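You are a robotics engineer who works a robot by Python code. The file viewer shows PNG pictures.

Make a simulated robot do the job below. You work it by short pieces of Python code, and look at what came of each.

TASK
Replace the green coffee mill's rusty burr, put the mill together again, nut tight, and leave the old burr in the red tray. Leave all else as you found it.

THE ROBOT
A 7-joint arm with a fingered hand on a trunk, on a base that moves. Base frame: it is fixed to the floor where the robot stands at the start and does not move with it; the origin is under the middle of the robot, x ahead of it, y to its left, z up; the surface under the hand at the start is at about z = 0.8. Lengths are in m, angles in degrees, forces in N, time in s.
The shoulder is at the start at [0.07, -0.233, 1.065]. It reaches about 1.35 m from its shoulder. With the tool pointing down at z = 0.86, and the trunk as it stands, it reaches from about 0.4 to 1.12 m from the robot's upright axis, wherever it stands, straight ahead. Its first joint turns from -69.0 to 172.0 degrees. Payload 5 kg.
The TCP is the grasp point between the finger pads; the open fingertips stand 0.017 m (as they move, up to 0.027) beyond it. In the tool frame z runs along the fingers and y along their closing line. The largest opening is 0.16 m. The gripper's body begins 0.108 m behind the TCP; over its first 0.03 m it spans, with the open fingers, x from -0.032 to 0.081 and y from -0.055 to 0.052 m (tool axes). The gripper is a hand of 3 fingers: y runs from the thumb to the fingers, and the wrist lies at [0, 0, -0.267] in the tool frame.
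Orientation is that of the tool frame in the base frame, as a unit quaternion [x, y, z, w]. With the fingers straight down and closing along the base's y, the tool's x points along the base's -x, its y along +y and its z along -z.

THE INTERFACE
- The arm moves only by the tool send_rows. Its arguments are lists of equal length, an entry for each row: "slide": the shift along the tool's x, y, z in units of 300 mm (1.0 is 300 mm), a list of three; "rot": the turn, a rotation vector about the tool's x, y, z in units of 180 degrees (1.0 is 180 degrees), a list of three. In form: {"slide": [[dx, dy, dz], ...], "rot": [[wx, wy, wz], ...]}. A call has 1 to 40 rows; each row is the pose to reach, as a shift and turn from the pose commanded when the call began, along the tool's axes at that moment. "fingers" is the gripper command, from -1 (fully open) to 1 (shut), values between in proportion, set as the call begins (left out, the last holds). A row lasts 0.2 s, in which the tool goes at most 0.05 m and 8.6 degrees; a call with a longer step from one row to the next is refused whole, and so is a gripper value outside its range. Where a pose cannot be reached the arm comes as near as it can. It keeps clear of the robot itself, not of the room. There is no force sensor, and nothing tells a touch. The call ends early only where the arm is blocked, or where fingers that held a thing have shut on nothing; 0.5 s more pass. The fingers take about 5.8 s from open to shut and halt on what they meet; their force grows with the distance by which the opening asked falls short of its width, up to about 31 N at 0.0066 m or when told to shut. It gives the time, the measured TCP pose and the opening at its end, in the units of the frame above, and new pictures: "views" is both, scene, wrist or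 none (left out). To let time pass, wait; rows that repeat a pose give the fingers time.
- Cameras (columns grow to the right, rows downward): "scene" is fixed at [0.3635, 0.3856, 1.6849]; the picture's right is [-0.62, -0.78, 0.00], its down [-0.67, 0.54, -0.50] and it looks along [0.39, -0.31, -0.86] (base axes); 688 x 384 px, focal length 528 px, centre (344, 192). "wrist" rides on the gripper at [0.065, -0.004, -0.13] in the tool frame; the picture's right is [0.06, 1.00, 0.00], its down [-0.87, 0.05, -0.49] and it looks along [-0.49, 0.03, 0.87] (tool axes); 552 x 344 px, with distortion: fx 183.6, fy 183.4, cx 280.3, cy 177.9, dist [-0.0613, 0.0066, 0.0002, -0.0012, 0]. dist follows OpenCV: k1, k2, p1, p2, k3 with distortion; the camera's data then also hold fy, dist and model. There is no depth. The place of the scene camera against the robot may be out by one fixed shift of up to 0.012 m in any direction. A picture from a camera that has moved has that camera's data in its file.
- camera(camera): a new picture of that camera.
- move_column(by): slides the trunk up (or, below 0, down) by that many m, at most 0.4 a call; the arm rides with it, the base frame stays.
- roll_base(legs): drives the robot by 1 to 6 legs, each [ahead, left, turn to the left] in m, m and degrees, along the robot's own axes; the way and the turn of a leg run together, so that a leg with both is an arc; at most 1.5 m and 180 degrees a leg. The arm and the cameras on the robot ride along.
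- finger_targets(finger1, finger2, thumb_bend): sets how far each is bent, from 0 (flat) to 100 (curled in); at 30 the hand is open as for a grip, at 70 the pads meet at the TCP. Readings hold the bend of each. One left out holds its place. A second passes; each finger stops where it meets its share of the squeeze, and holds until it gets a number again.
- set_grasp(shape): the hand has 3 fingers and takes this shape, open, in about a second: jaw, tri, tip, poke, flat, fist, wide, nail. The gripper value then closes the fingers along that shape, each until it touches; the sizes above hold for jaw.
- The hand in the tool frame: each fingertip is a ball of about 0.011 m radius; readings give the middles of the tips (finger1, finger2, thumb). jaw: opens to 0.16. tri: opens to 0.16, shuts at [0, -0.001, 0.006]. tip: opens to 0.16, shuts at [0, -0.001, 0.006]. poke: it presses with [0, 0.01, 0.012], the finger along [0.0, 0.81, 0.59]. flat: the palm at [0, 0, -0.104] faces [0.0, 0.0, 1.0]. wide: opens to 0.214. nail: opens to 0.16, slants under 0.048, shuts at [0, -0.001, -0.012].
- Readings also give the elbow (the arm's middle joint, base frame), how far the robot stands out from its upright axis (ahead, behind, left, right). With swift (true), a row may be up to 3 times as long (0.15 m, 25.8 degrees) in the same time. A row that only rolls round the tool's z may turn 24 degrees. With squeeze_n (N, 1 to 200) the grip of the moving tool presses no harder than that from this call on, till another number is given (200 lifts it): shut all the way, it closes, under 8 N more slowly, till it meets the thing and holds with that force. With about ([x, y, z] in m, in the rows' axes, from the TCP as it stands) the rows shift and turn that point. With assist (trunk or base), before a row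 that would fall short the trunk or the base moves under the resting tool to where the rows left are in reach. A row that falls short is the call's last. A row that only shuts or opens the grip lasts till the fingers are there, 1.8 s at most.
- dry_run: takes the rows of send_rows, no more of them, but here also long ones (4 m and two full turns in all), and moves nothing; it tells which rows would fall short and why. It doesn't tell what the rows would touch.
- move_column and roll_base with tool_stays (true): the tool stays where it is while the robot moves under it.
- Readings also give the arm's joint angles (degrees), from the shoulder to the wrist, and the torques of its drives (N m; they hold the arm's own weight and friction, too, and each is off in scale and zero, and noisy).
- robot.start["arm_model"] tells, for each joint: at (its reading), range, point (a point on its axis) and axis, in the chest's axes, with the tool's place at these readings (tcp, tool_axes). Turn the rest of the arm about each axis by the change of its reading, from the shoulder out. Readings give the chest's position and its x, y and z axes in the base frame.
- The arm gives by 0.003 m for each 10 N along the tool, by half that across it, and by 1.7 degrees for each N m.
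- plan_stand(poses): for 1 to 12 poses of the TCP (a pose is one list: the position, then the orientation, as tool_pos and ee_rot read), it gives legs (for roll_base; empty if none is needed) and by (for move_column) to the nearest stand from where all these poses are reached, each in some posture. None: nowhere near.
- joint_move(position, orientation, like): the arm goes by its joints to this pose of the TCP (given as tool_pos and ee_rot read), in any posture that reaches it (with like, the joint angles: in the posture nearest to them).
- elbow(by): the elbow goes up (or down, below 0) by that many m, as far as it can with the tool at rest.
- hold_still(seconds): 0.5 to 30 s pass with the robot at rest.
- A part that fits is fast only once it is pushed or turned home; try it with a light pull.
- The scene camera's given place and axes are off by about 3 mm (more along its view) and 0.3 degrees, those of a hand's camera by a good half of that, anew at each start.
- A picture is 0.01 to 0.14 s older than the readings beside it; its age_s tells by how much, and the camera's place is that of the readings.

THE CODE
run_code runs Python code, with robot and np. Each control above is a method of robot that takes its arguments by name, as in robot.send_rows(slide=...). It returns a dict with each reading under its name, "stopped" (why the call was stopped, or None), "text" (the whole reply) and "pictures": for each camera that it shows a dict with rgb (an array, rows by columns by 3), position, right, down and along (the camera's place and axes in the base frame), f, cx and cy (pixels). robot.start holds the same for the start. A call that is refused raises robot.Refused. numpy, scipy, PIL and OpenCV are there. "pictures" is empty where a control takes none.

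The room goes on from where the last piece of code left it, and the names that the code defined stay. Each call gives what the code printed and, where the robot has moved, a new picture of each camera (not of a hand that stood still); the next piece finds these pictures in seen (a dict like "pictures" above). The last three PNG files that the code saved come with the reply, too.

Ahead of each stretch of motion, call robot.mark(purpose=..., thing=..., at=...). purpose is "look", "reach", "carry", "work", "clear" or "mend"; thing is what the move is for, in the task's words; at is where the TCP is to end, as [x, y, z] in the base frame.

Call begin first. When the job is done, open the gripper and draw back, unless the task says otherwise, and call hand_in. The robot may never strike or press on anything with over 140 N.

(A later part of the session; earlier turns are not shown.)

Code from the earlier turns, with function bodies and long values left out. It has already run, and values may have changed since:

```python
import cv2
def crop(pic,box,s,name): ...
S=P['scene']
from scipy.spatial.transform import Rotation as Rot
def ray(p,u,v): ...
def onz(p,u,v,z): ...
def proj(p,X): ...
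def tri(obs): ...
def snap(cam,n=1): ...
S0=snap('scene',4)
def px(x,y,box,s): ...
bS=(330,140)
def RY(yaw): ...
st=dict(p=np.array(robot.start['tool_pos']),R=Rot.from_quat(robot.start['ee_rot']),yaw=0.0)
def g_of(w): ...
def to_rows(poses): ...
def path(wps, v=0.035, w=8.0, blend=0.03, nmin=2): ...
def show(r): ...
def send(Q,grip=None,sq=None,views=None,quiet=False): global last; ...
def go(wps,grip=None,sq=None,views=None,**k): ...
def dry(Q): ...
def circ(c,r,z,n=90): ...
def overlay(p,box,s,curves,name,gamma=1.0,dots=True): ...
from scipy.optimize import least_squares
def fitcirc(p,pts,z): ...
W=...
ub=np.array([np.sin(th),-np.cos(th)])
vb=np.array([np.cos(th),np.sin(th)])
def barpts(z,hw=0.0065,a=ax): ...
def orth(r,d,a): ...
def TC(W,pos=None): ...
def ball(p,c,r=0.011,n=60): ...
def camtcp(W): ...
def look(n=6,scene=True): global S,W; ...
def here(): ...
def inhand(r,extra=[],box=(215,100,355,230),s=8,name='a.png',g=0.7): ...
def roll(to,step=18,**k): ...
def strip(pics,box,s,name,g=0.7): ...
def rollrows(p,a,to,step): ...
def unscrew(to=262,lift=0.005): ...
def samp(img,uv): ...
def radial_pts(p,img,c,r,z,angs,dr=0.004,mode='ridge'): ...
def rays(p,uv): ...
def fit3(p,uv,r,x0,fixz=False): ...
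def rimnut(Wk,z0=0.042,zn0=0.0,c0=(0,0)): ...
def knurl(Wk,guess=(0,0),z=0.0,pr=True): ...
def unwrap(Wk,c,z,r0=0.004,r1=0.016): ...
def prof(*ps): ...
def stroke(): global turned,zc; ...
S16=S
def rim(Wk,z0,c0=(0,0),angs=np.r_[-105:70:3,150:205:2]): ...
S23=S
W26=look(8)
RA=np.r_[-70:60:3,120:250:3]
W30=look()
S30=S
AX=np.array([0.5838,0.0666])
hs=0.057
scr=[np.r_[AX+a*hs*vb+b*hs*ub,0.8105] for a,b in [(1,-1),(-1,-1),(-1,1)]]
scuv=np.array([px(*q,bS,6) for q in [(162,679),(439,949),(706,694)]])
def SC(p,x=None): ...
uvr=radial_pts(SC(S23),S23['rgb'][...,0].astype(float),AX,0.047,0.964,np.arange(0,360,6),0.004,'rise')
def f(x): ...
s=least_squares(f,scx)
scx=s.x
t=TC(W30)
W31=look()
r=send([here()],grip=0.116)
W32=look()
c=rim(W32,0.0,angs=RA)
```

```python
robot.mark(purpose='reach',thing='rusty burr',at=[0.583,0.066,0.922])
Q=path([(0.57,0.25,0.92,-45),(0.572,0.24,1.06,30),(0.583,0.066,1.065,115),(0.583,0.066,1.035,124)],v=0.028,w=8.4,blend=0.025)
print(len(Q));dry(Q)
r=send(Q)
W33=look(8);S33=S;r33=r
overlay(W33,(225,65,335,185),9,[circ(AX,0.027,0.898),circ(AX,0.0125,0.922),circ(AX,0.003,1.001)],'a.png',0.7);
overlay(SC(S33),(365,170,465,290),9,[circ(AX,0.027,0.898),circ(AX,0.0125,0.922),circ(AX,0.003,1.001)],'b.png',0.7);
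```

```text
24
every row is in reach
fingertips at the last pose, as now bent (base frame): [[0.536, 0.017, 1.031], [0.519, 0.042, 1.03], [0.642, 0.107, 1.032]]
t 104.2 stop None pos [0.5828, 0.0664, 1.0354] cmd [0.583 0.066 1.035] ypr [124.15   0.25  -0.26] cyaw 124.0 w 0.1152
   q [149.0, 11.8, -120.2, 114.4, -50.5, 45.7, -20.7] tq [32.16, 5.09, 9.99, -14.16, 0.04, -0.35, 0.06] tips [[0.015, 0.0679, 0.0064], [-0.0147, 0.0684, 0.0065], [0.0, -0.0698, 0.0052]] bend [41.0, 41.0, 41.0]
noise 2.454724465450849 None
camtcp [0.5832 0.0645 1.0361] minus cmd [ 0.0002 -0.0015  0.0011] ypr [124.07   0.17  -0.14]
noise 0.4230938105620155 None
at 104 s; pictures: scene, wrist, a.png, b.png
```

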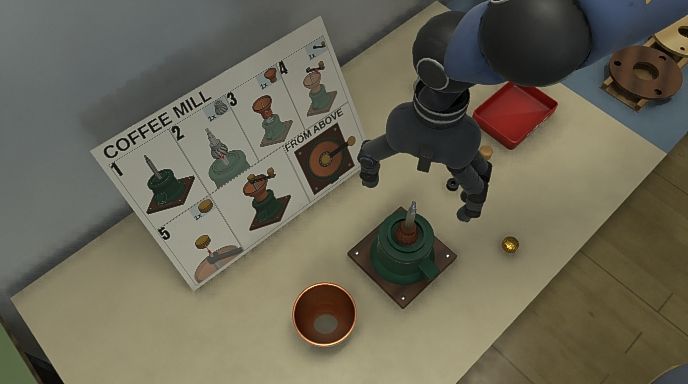

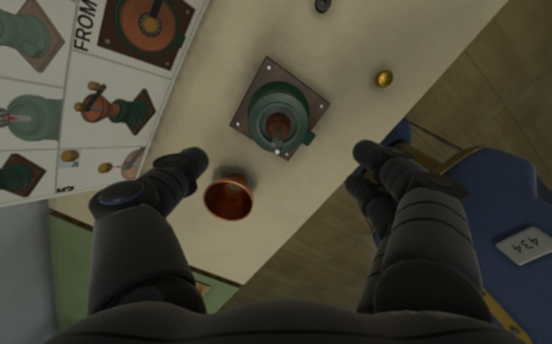

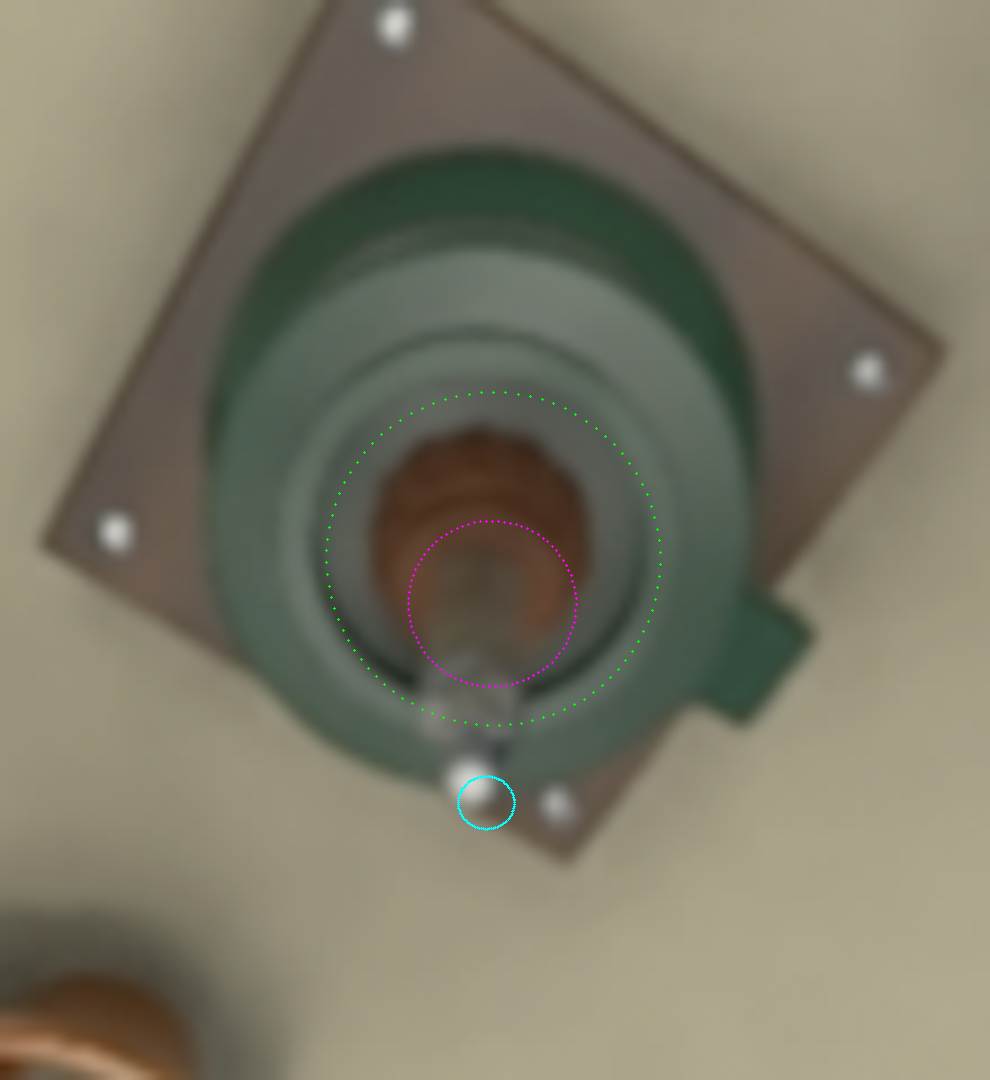

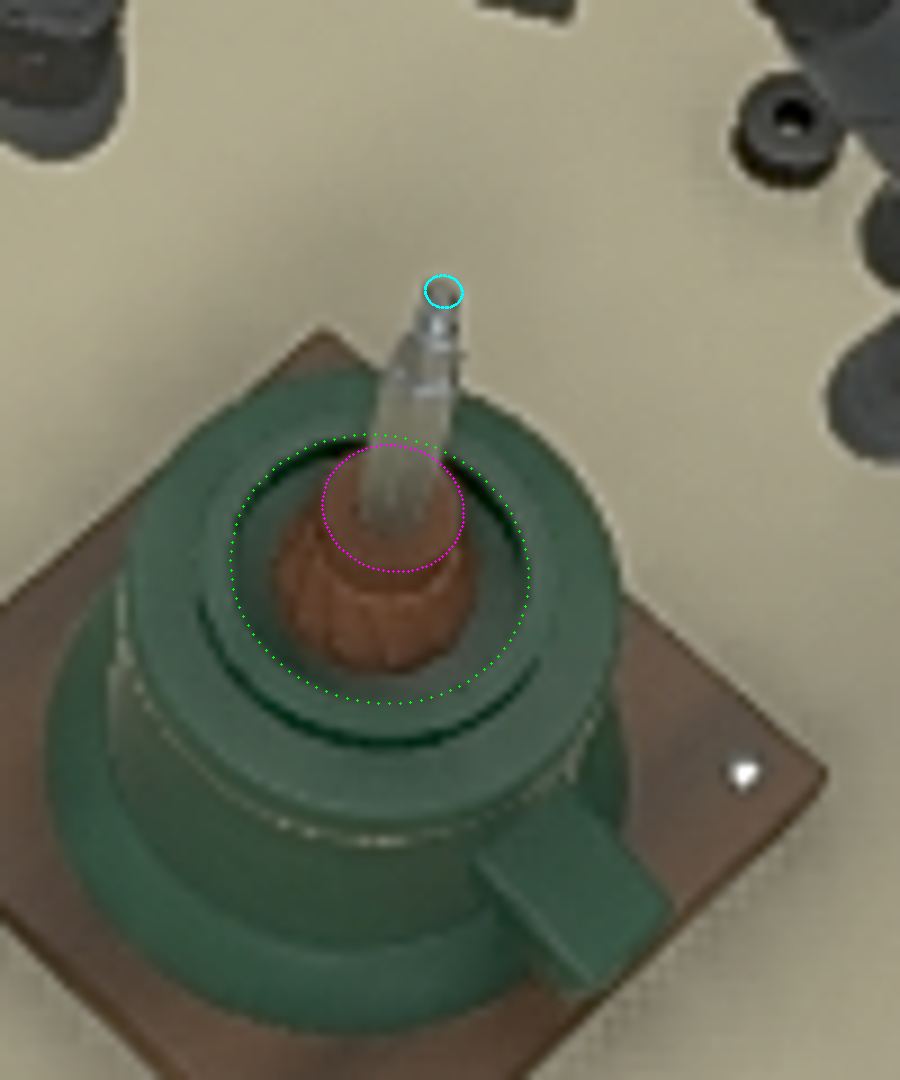

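```python
t=TC(W33)
print(onz(t,*px(468,778,(225,65),9),0.035),onz(t,*px(478,590,(225,65),9),0.114))
sc33=[onz(t,*px(x,y,(225,65),9),0.2256) for x,y in [(395,25),(868,371),(556,805),(115,532)]];print(sc33,np.mean(sc33,0))
r=go([(0.584,0.066,0.9215,124)],v=0.013,grip=0.05)
W34=look(8);S34=S;r34=r
inhand(r,[circ([0,0],0.0125,0.0),circ([0,0],0.027,0.024)],box=(200,90,360,270),s=6.5)
overlay(SC(S34),(345,150,485,290),8,[],'b.png',0.7);
```

```text
[ 0.0012 -0.0037  0.035 ] [ 0.0005 -0.0036  0.114 ]
[array([ 0.0775, -0.0249,  0.2256]), array([0.0215, 0.0736, 0.2256]), array([-0.0778,  0.0172,  0.2256]), array([-0.0211, -0.0814,  0.2256])] [ 0.     -0.0039  0.2256]
t 106.8 stop None pos [0.5857, 0.0687, 0.9235] cmd [0.584  0.066  0.9215] ypr [124.05   0.2   -0.11] cyaw 124.0 w 0.0507
   q [141.2, 10.0, -122.3, 118.8, -47.3, 34.2, -16.7] tq [36.91, 5.65, 11.39, -11.94, 0.17, -0.21, 0.05] tips [[0.0153, 0.0349, 0.0056], [-0.0143, 0.0349, 0.0053], [-0.0004, -0.037, 0.0045]] bend [58.0, 58.0, 57.0]
noise 1.7407141123218592 None
camtcp [0.5852 0.0658 0.922 ] minus cmd [ 0.0012 -0.0002  0.0005] ypr [124.11   0.31  -0.16]
noise 0.4246021832606589 None
at 107 s; pictures: scene, wrist, a.png, b.png
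```

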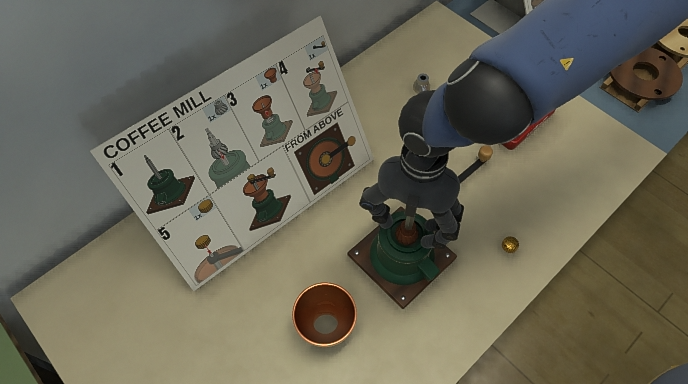

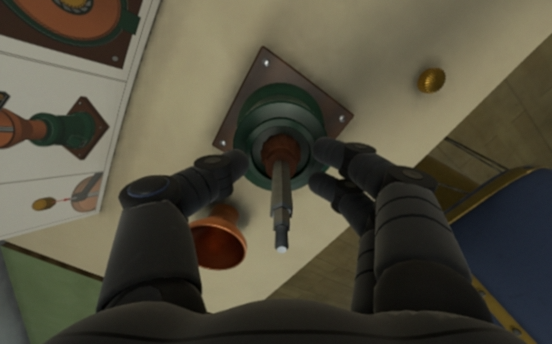

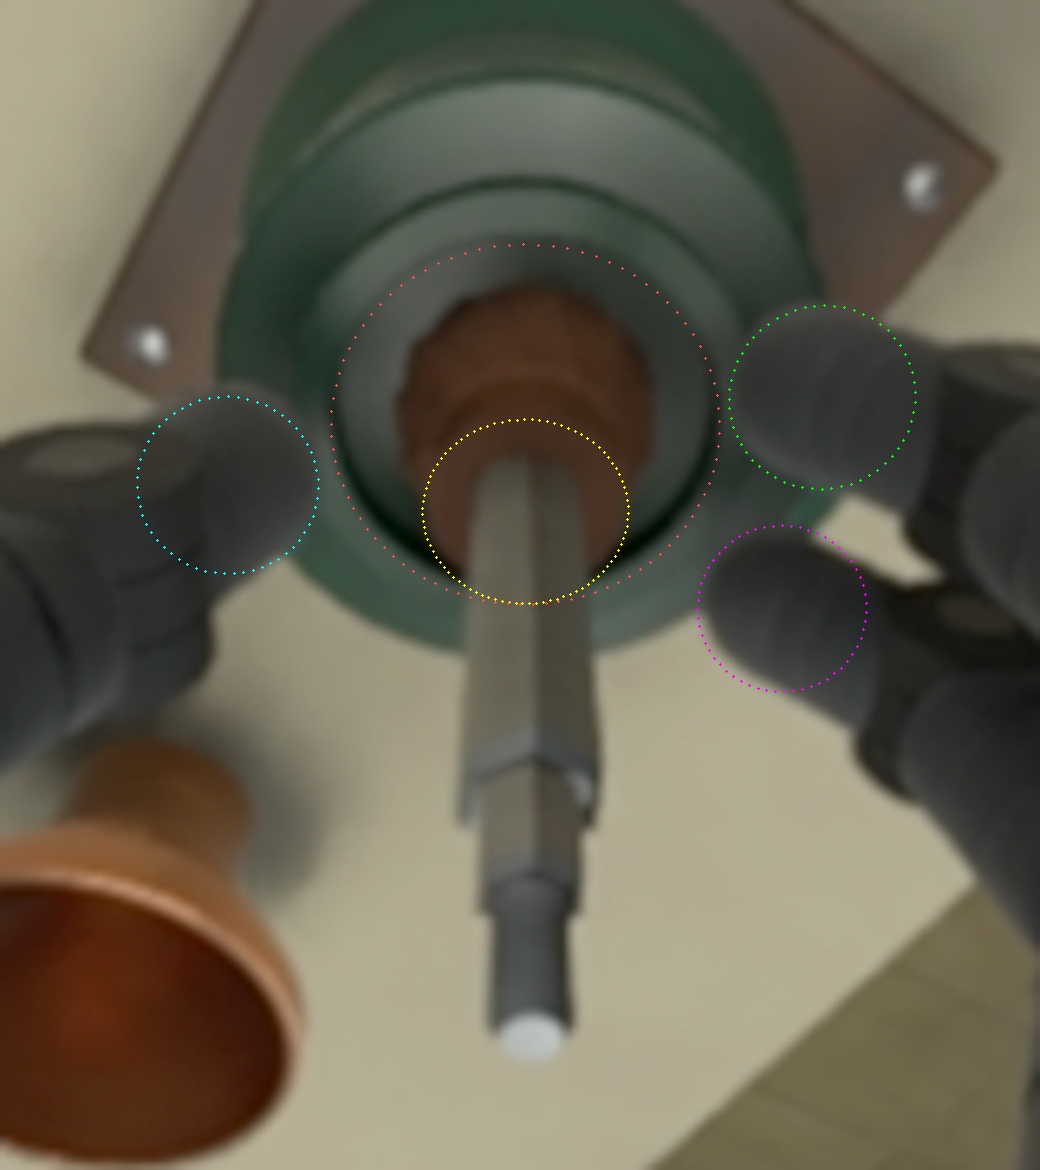

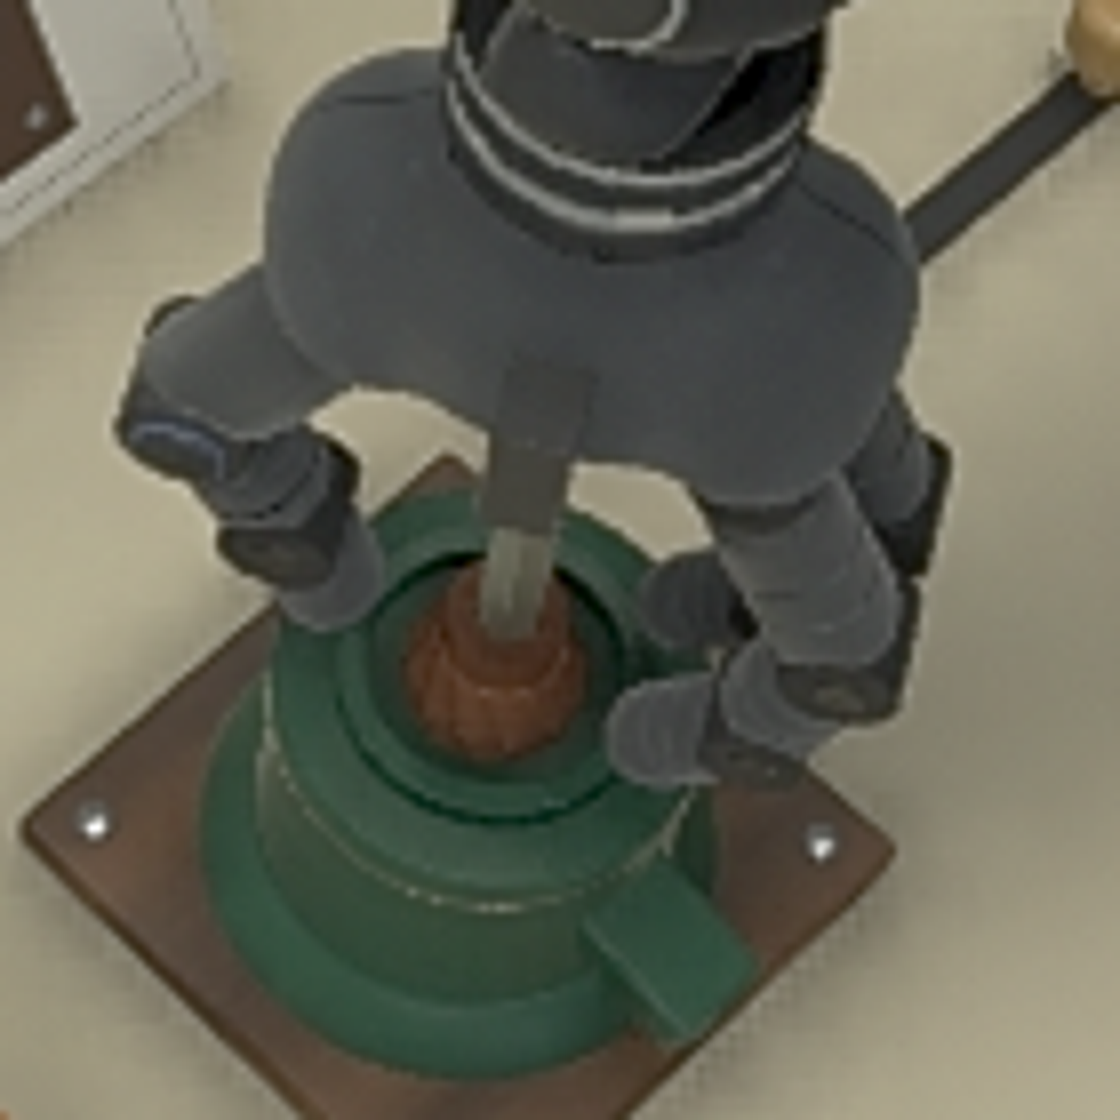

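```python
r=send([here()],grip=0,sq=15)
W35=look();S35=S;r35=r
robot.mark(purpose='carry',thing='rusty burr',at=[0.68,-0.335,0.837])
if 0.008<r['grip_width']<0.02:
    r=send([[0.5838,0.066,z,124] for z in (0.924,0.929,0.936,0.945,0.956,0.968,0.98,0.992,1.004,1.016,1.028,1.04,1.05,1.055)])
    W36=look(8);S36=S;r36=r
strip([W35,W],(235,85,325,215),9,'a.png',0.6)
strip([S35,S],(375,160,455,270),10,'b.png',0.6)
for z in (0.825,0.83,0.835): print(z,[onz(SC(S0),*px(x,y,(390,0),4),z) for x,y in [(335,452),(510,303),(672,412),(497,572)]])
print([onz(SC(S0),*px(x,y,(390,0),4),0.8) for x,y in [(328,483),(484,599)]])
```

```text
t 109.5 stop None pos [0.5854, 0.0685, 0.924] cmd [0.584  0.066  0.9215] ypr [124.05   0.15   0.05] cyaw 124.0 w 0.0161
   q [141.2, 10.0, -122.3, 118.6, -47.4, 34.4, -16.8] tq [36.65, 5.01, 11.24, -13.73, 0.21, -0.9, 0.01] tips [[0.0143, 0.0139, 0.0066], [-0.0155, 0.0138, 0.0063], [-0.0001, -0.0228, 0.0044]] bend [68.0, 68.0, 64.0]
noise 2.6680867615684556 None
camtcp [0.5848 0.0682 0.9232] minus cmd [0.0008 0.0022 0.0017] ypr [124.12   0.22  -0.01]
noise 0.4232136728843669 None
t 112.6 stop None pos [0.5835, 0.0685, 1.0572] cmd [0.5838 0.066  1.055 ] ypr [123.95   0.2   -0.11] cyaw 124 w 0.0151
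   q [150.3, 11.7, -119.9, 113.1, -51.2, 47.8, -21.6] tq [32.17, 5.25, 10.72, -15.62, -0.04, -0.13, -0.07] tips [[0.0149, 0.0139, 0.0059], [-0.0155, 0.0132, 0.0061], [-0.0001, -0.0228, 0.0044]] bend [69.0, 69.0, 64.0]
noise 3.759920877726283 None
camtcp [0.583  0.0654 1.0565] minus cmd [-0.0008 -0.0006  0.0015] ypr [124.14   0.16  -0.13]
noise 0.42368618277616277 None
0.825 [array([ 0.7211, -0.2517,  0.825 ]), array([ 0.7333, -0.3976,  0.825 ]), array([ 0.6301, -0.4064,  0.825 ]), array([ 0.6183, -0.2597,  0.825 ])]
0.83 [array([ 0.719, -0.248,  0.83 ]), array([ 0.7311, -0.393 ,  0.83  ]), array([ 0.6285, -0.4017,  0.83  ]), array([ 0.6168, -0.256 ,  0.83  ])]
0.835 [array([ 0.7168, -0.2443,  0.835 ]), array([ 0.7288, -0.3885,  0.835 ]), array([ 0.6269, -0.3971,  0.835 ]), array([ 0.6152, -0.2522,  0.835 ])]
[array([ 0.7198, -0.2526,  0.8   ]), array([ 0.6189, -0.2609,  0.8   ])]
at 113 s; pictures: scene, wrist, a.png, b.png
```

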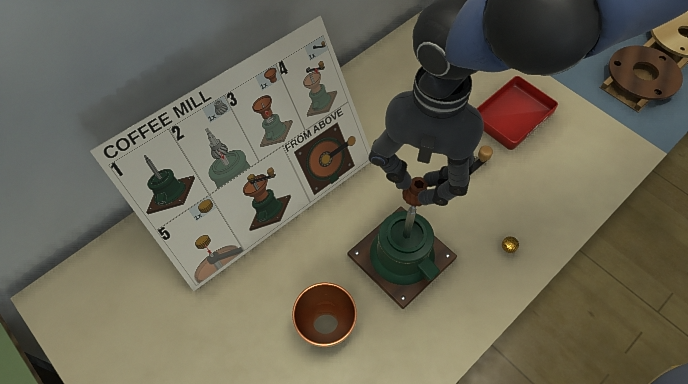

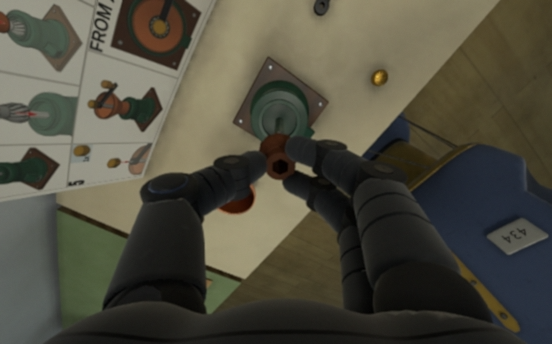

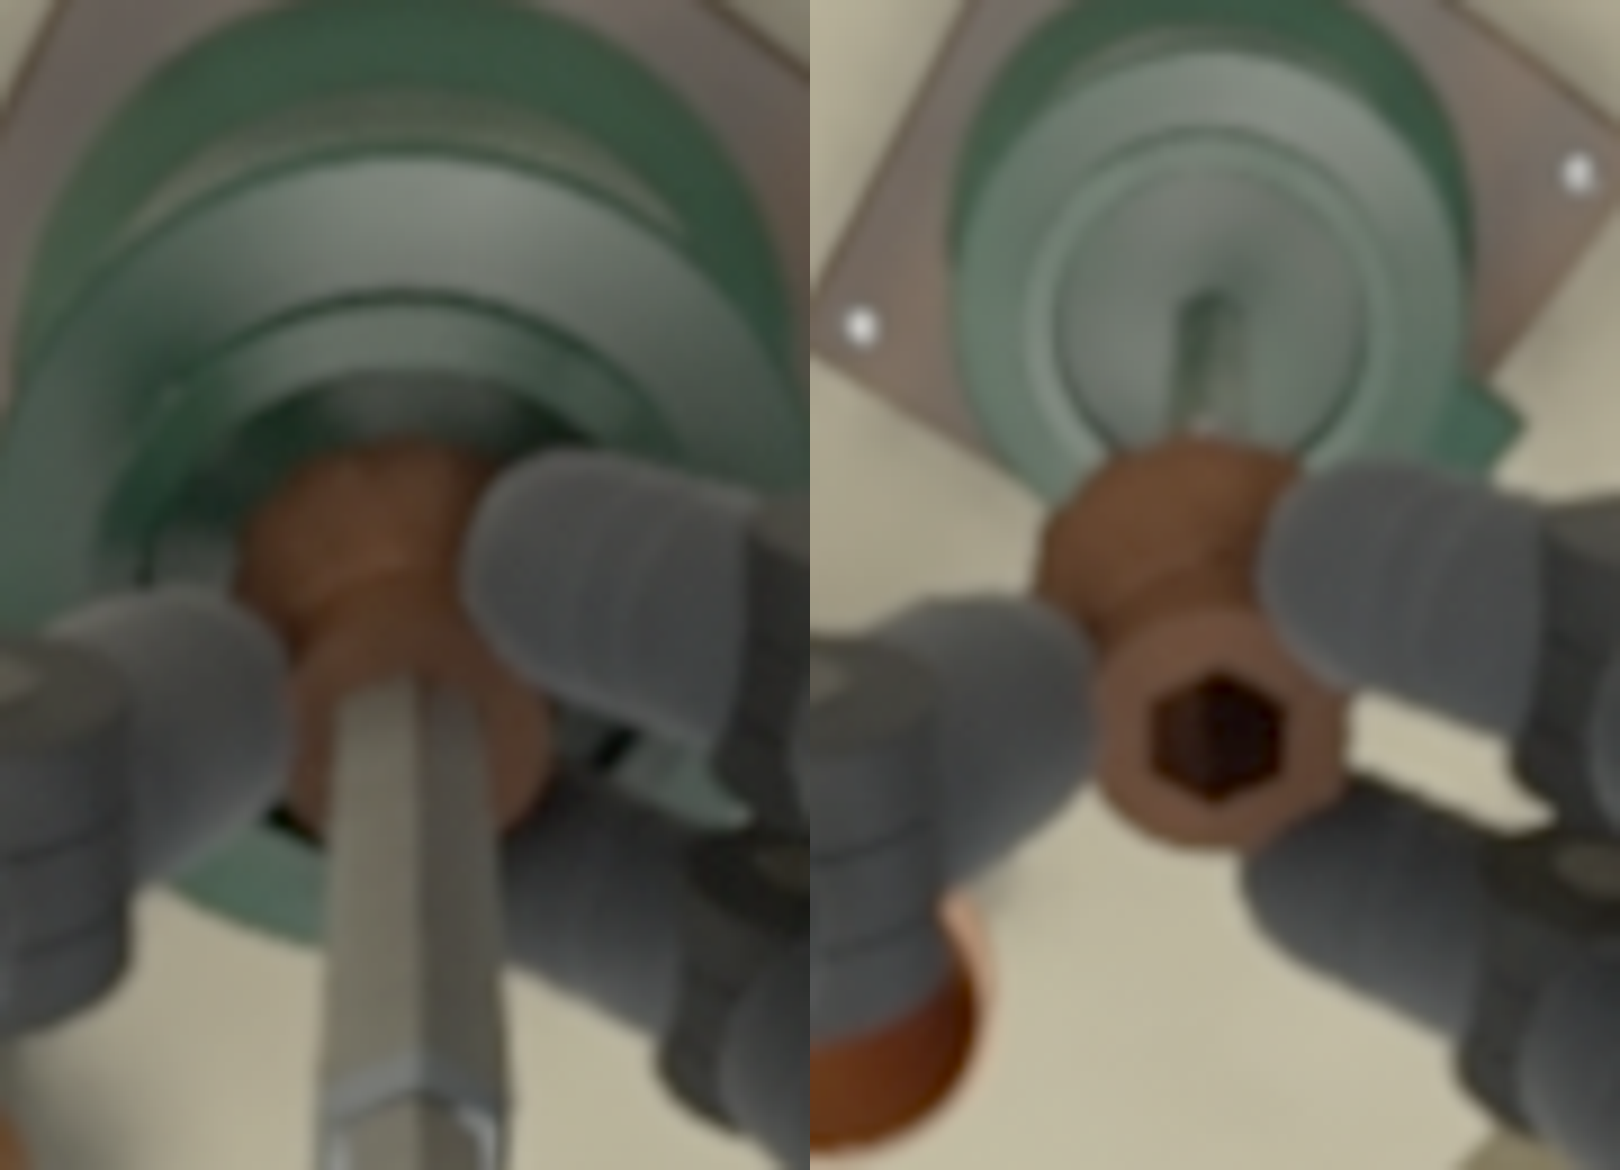

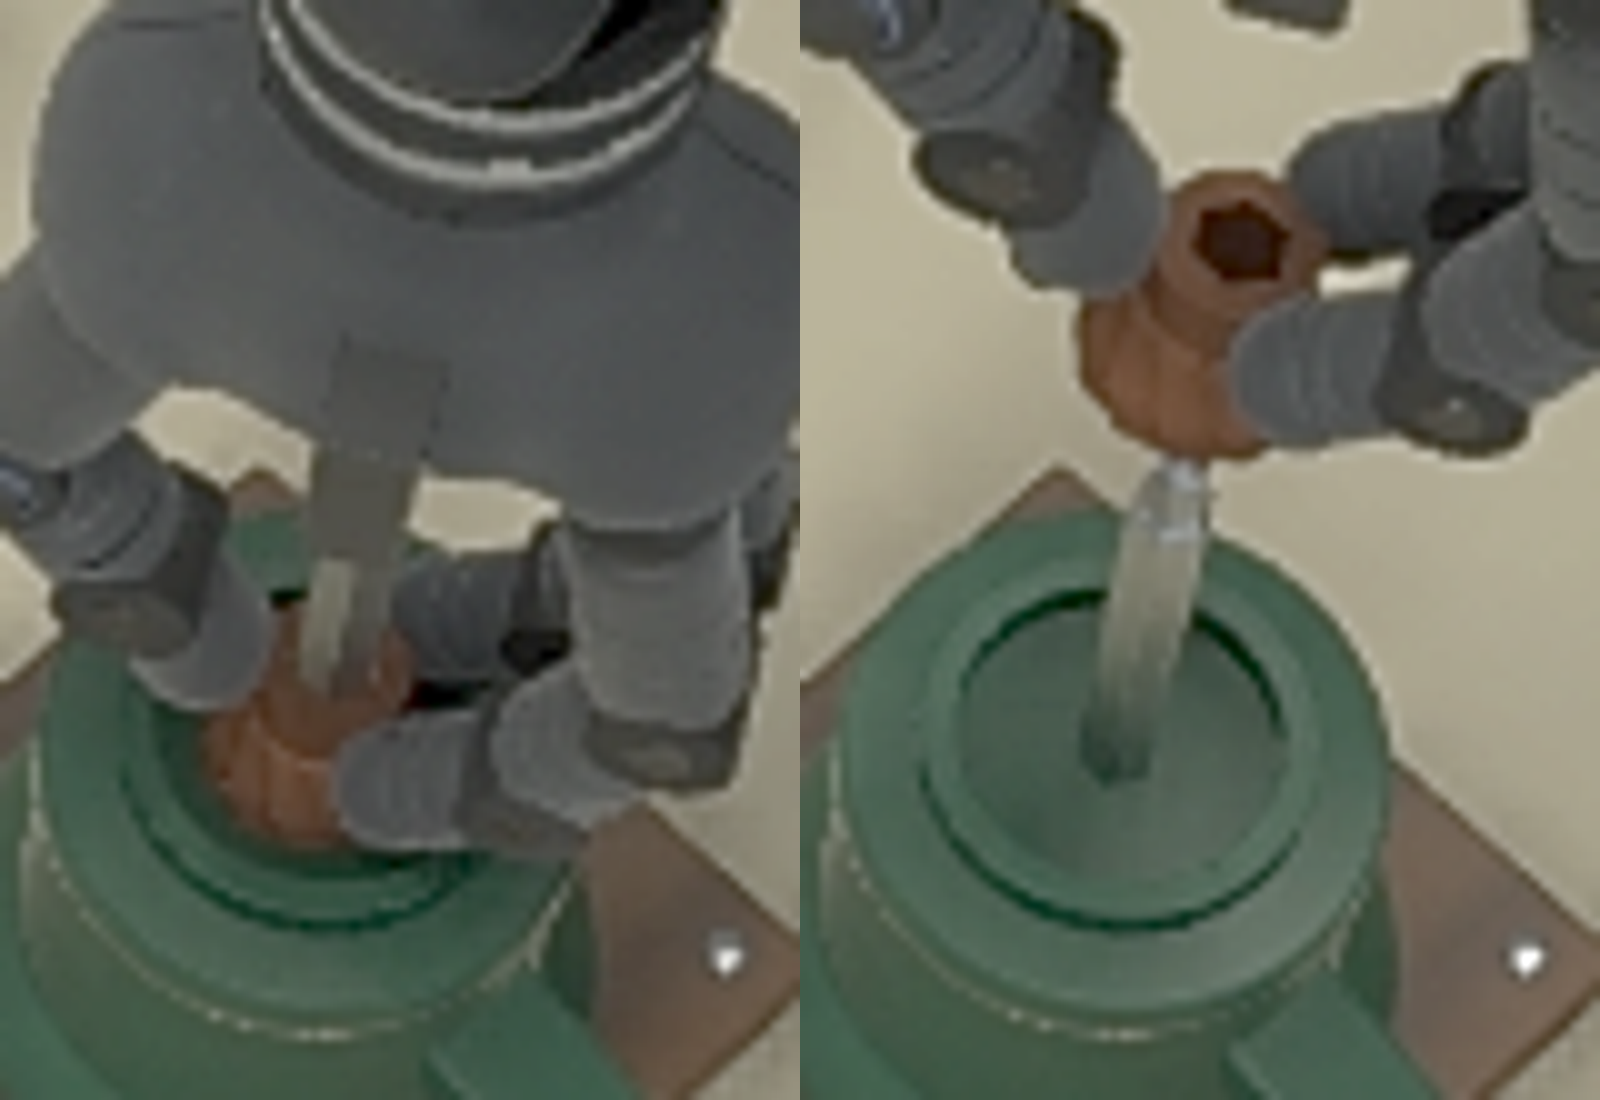

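```python
Q=path([(0.60,0.0,1.06,130),(0.675,-0.328,0.93,170),(0.675,-0.328,0.86,170)],v=0.032,blend=0.03)
Q=Q[:-1]+[[0.675,-0.328,z,170] for z in (0.855,0.843,0.837,0.8335)]
print(len(Q),np.array(Q)[-7:]);dry(Q)
r=send(Q)
W37=look();S37=S;r37=r
overlay(W37,(170,60,390,260),5,[],'a.png',0.6)
overlay(S37,(460,50,570,160),9,[],'b.png',0.6);
```

```text
21 [[  0.6736  -0.3217   0.9236 169.233 ]
 [  0.675   -0.328    0.8978 170.    ]
 [  0.675   -0.328    0.8721 170.    ]
 [  0.675   -0.328    0.855  170.    ]
 [  0.675   -0.328    0.843  170.    ]
 [  0.675   -0.328    0.837  170.    ]
 [  0.675   -0.328    0.8335 170.    ]]
every row is in reach
fingertips at the last pose, as now bent (base frame): [[0.689, -0.341, 0.83], [0.659, -0.336, 0.83], [0.68, -0.304, 0.832]]
t 117.2 stop None pos [0.6773, -0.3236, 0.8391] cmd [ 0.675  -0.328   0.8335] ypr [169.9    0.24   0.09] cyaw 170 w 0.017
   q [132.7, 46.5, -132.2, 117.1, -69.6, 20.4, -106.4] tq [33.99, -16.09, 13.53, -6.72, 0.19, -0.22, 0.04] tips [[0.0151, 0.0129, 0.0044], [-0.0155, 0.0132, 0.0061], [-0.0001, -0.0228, 0.0044]] bend [69.0, 69.0, 64.0]
noise 3.418179403322745 None
camtcp [ 0.6775 -0.3264  0.8376] minus cmd [0.0025 0.0016 0.0041] ypr [170.05   0.21   0.01]
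noise 0.42301495377099485 None
at 117 s; pictures: scene, wrist, a.png, b.png
```

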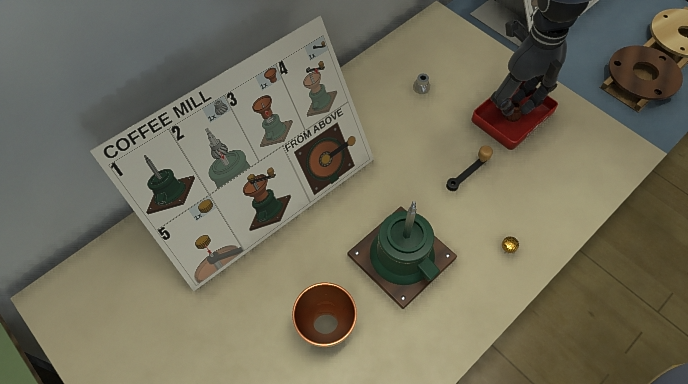

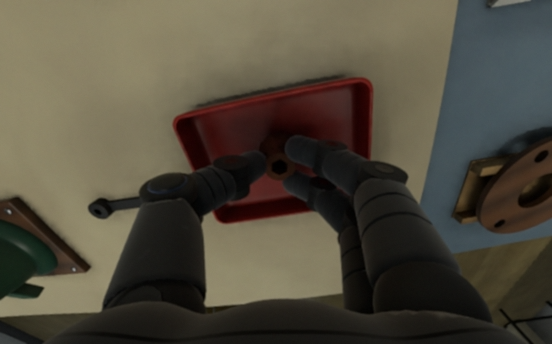

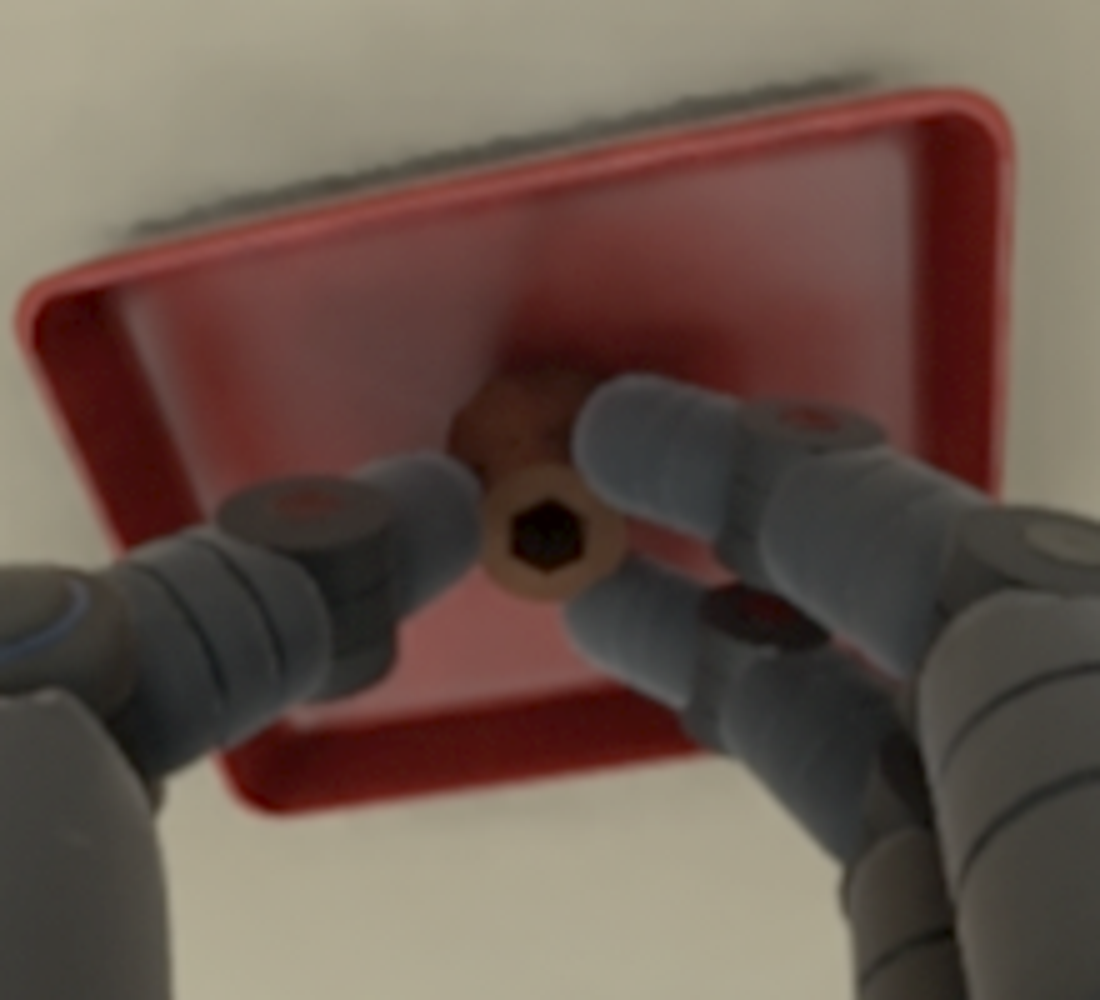

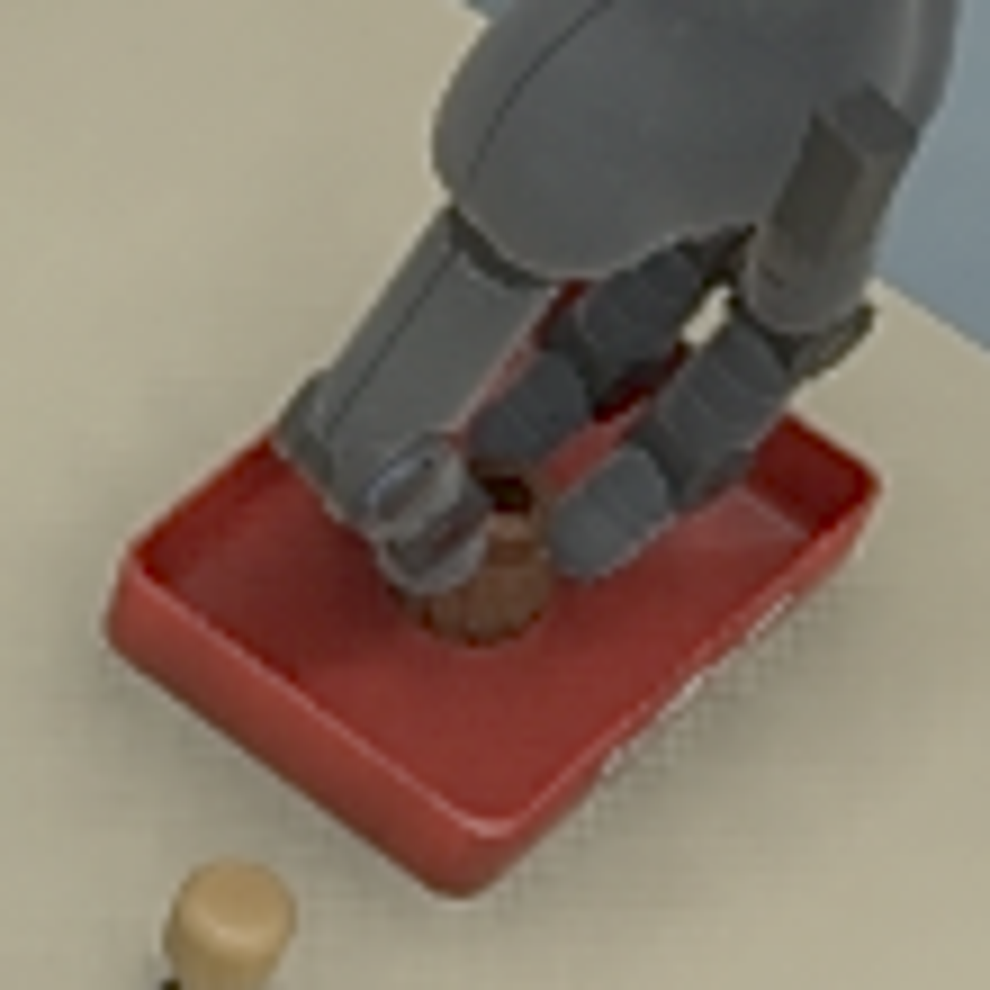

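```python
robot.mark(purpose='clear',thing='rusty burr',at=[0.675,-0.328,0.8335])
r=send([here()],grip=0.042)
W38=look();S38=S;r38=r
from scipy.ndimage import gaussian_filter
def raygrid(p,u0,u1,v0,v1,ss):
    us=u0-0.5+(np.arange((u1-u0)*ss)+0.5)/ss;vs=v0-0.5+(np.arange((v1-v0)*ss)+0.5)/ss
    U,V=np.meshgrid(us,vs);uv=np.stack([U,V],-1).reshape(-1,1,2)
    if 'dist' in p:
        K=np.array([[p['f'],0,p['cx']],[0,p['fy'],p['cy']],[0,0,1]]);xy=cv2.undistortPointsIter(uv,K,np.array(p['dist']),None,None,(3,30,1e-9))[:,0]
    else: xy=(uv[:,0]-[p['cx'],p['cy']])/p['f']
    return (p['along']+xy[:,:1]*p['right']+xy[:,1:]*p['down']).reshape(len(vs),len(us),3)
def hexfit(p,c,z,a=0.0063,rmask=0.0095,verbose=True):
    # returns centre, apothem, vertex angle (mod 60) in p's frame
    uv=proj(p,circ(c,rmask*1.6,z));u0,v0=np.floor(uv.min(0)).astype(int)-2;u1,v1=np.ceil(uv.max(0)).astype(int)+3
    ss=3;D=raygrid(p,u0,u1,v0,v1,ss);o=p['position'];X=(o+D*((z-o[2])/D[...,2:]))[...,:2]
    img=p['rgb'][v0:v1,u0:u1].astype(float)@[0.3,0.59,0.11];Xc=X[1::3,1::3]
    pxs=np.linalg.norm(X[0,1]-X[0,0])
    def res(q,m):
        an=np.radians(q[3]+30+60*np.arange(6));d=((X-q[:2]/1000)@np.array([np.cos(an),np.sin(an)])).max(-1)-q[2]/1000
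        M=gaussian_filter(1/(1+np.exp(np.clip(d/pxs*3,-40,40))),abs(q[4])*ss)[1::3,1::3][m]
        dx=(Xc[m]-q[:2]/1000)*100
        A=np.c_[M,1-M,(1-M)[:,None]*dx,M[:,None]*dx];return A@np.linalg.lstsq(A,img[m],rcond=None)[0]-img[m]
    cc=np.array(c[:2],float)
    for it in range(2):
        m=np.linalg.norm(Xc-cc,axis=-1)<rmask
        sol=[least_squares(res,[cc[0]*1000,cc[1]*1000,a*1000,t0,0.7],args=(m,),x_scale=[1,1,1,10,0.3],diff_step=None) for t0 in (5,25,45)]
        s=min(sol,key=lambda s:s.cost);cc=s.x[:2]/1000
    if verbose: print('hex c %.2f %.2f apothem %.2f vertex %.1f blur %.2f rms %.2f'%(s.x[0],s.x[1],s.x[2],(s.x[3]+30)%60-30,s.x[4],np.sqrt(2*s.cost/m.sum())))
    return cc,s.x[2]/1000,(s.x[3]+30)%60-30
hexfit(TC(W36),[0,-0.001],0.0)
hexfit(SC(S36),onz(SC(S36),*px(440,240,(375,160),10),1.056)[:2],1.056)
for Sx in (S0,S16,S38): hexfit(SC(Sx),[0.8513,-0.2307],0.833)
strip([W37,W38],(235,110,325,200),9,'a.png',0.6)
```

```text
t 118.5 stop None pos [0.6768, -0.3246, 0.8345] cmd [ 0.675  -0.328   0.8335] ypr [170.02   0.2   -0.36] cyaw 170 w 0.0424
   q [132.5, 46.7, -132.3, 117.2, -69.3, 20.1, -106.3] tq [38.21, -16.73, 16.46, -7.66, 0.06, -0.22, 0.03] tips [[0.0151, 0.0319, 0.0061], [-0.0157, 0.031, 0.0059], [0.0, -0.0333, 0.0045]] bend [59.0, 60.0, 60.0]
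noise 3.2429653147045068 None
camtcp [ 0.6761 -0.3262  0.8335] minus cmd [0.0011 0.0018 0.    ] ypr [170.08   0.34  -0.16]
noise 0.4233726481750646 None
hex c 1.84 -0.56 apothem 5.99 vertex -1.5 blur 0.76 rms 1.72
hex c 581.98 67.78 apothem 6.13 vertex 2.7 blur -0.18 rms 3.24
hex c 851.12 -230.71 apothem 5.87 vertex -28.8 blur 0.26 rms 3.62
hex c 851.14 -230.73 apothem 5.88 vertex -29.0 blur 0.25 rms 3.60
hex c 851.11 -230.74 apothem 5.89 vertex -29.4 blur 0.26 rms 3.35
at 119 s; pictures: scene, wrist, a.png
```

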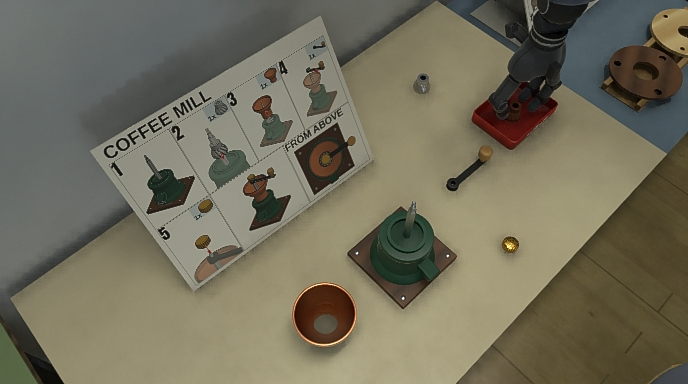

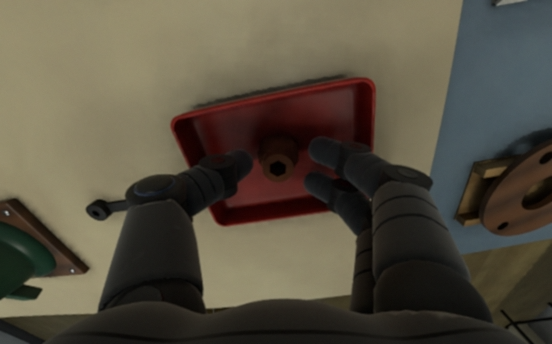

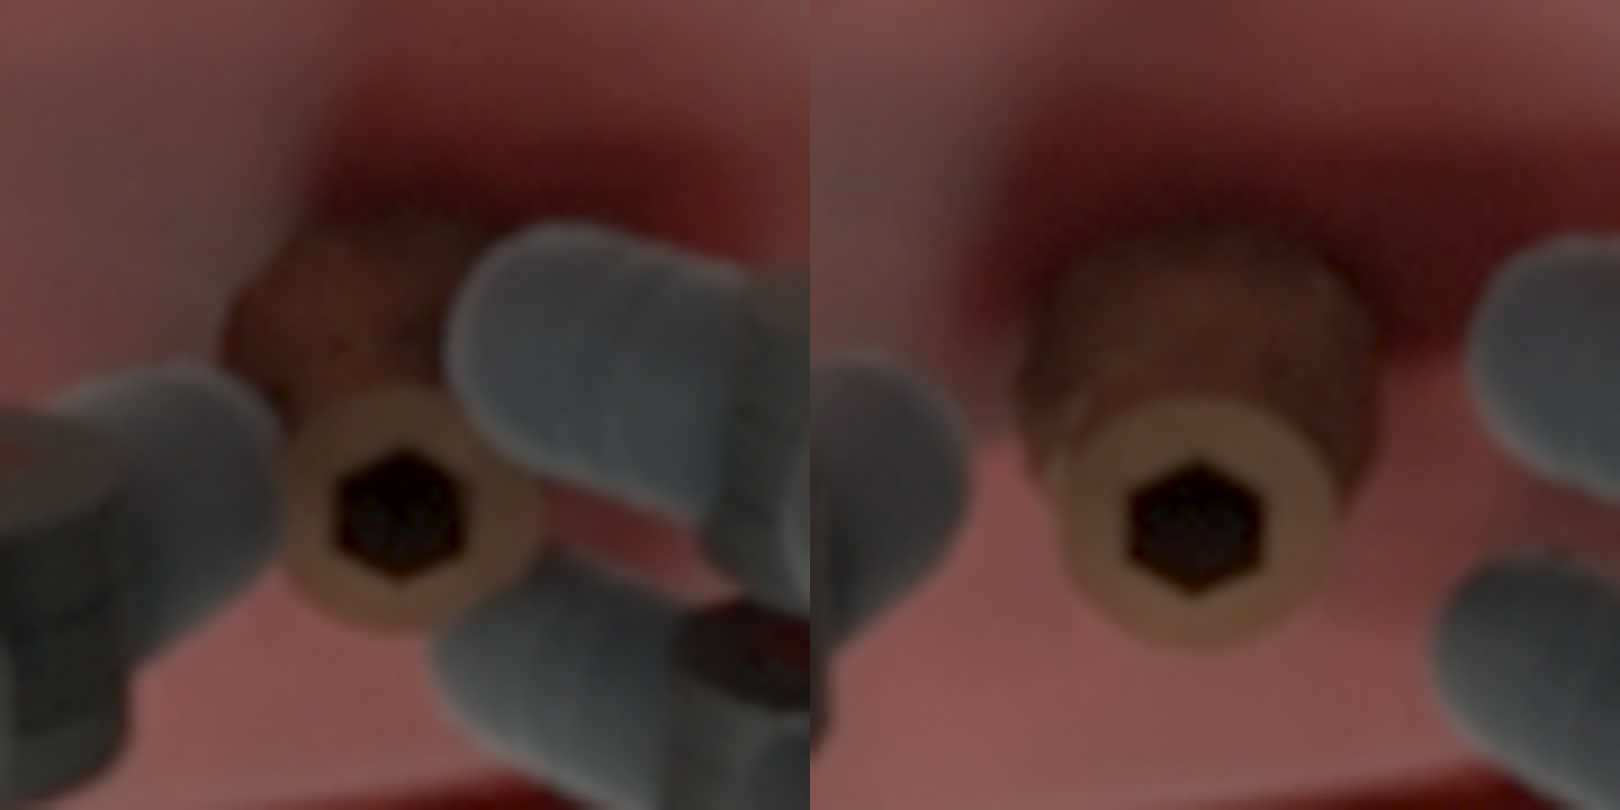

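```python
robot.mark(purpose='reach',thing='new burr',at=[0.85,-0.231,0.833])
Q=path([(0.675,-0.328,0.895,170),(0.849,-0.2315,0.895,151),(0.849,-0.2315,0.858,151)],v=0.028,blend=0.022)
dry(Q);r=send(Q)
W39=look(8);S39=S;r39=r
zt=camtcp(W39)[0][2]-0.833
c39=hexfit(TC(W39),[0,0],zt);print(st['p']+st['R'].apply(np.r_[c39[0],zt]))
inhand(r,[circ(c39[0],0.0125,zt),circ(c39[0],0.0185,zt+0.033)])
```

```text
every row is in reach
fingertips at the last pose, as now bent (base frame): [[0.848, -0.265, 0.854], [0.822, -0.249, 0.854], [0.866, -0.201, 0.855]]
t 122.2 stop None pos [0.8495, -0.2267, 0.8609] cmd [ 0.849  -0.2315  0.858 ] ypr [151.15   0.05  -0.25] cyaw 151.0 w 0.0426
   q [123.6, 29.1, -127.5, 91.0, -69.7, 28.2, -93.7] tq [50.15, -7.49, 15.77, -9.56, 0.07, -0.11, -0.07] tips [[0.0151, 0.0319, 0.0061], [-0.0157, 0.031, 0.0059], [0.0, -0.0333, 0.0045]] bend [59.0, 60.0, 59.0]
noise 4.898420492284204 None
camtcp [ 0.8497 -0.2288  0.8611] minus cmd [0.0007 0.0027 0.0031] ypr [151.28   0.15  -0.15]
noise 0.4240249515503876 None
hex c 5.47 1.12 apothem 6.18 vertex -2.3 blur 0.78 rms 5.81
[ 0.8532 -0.2351  0.8299]
at 122 s; pictures: scene, wrist, a.png
```

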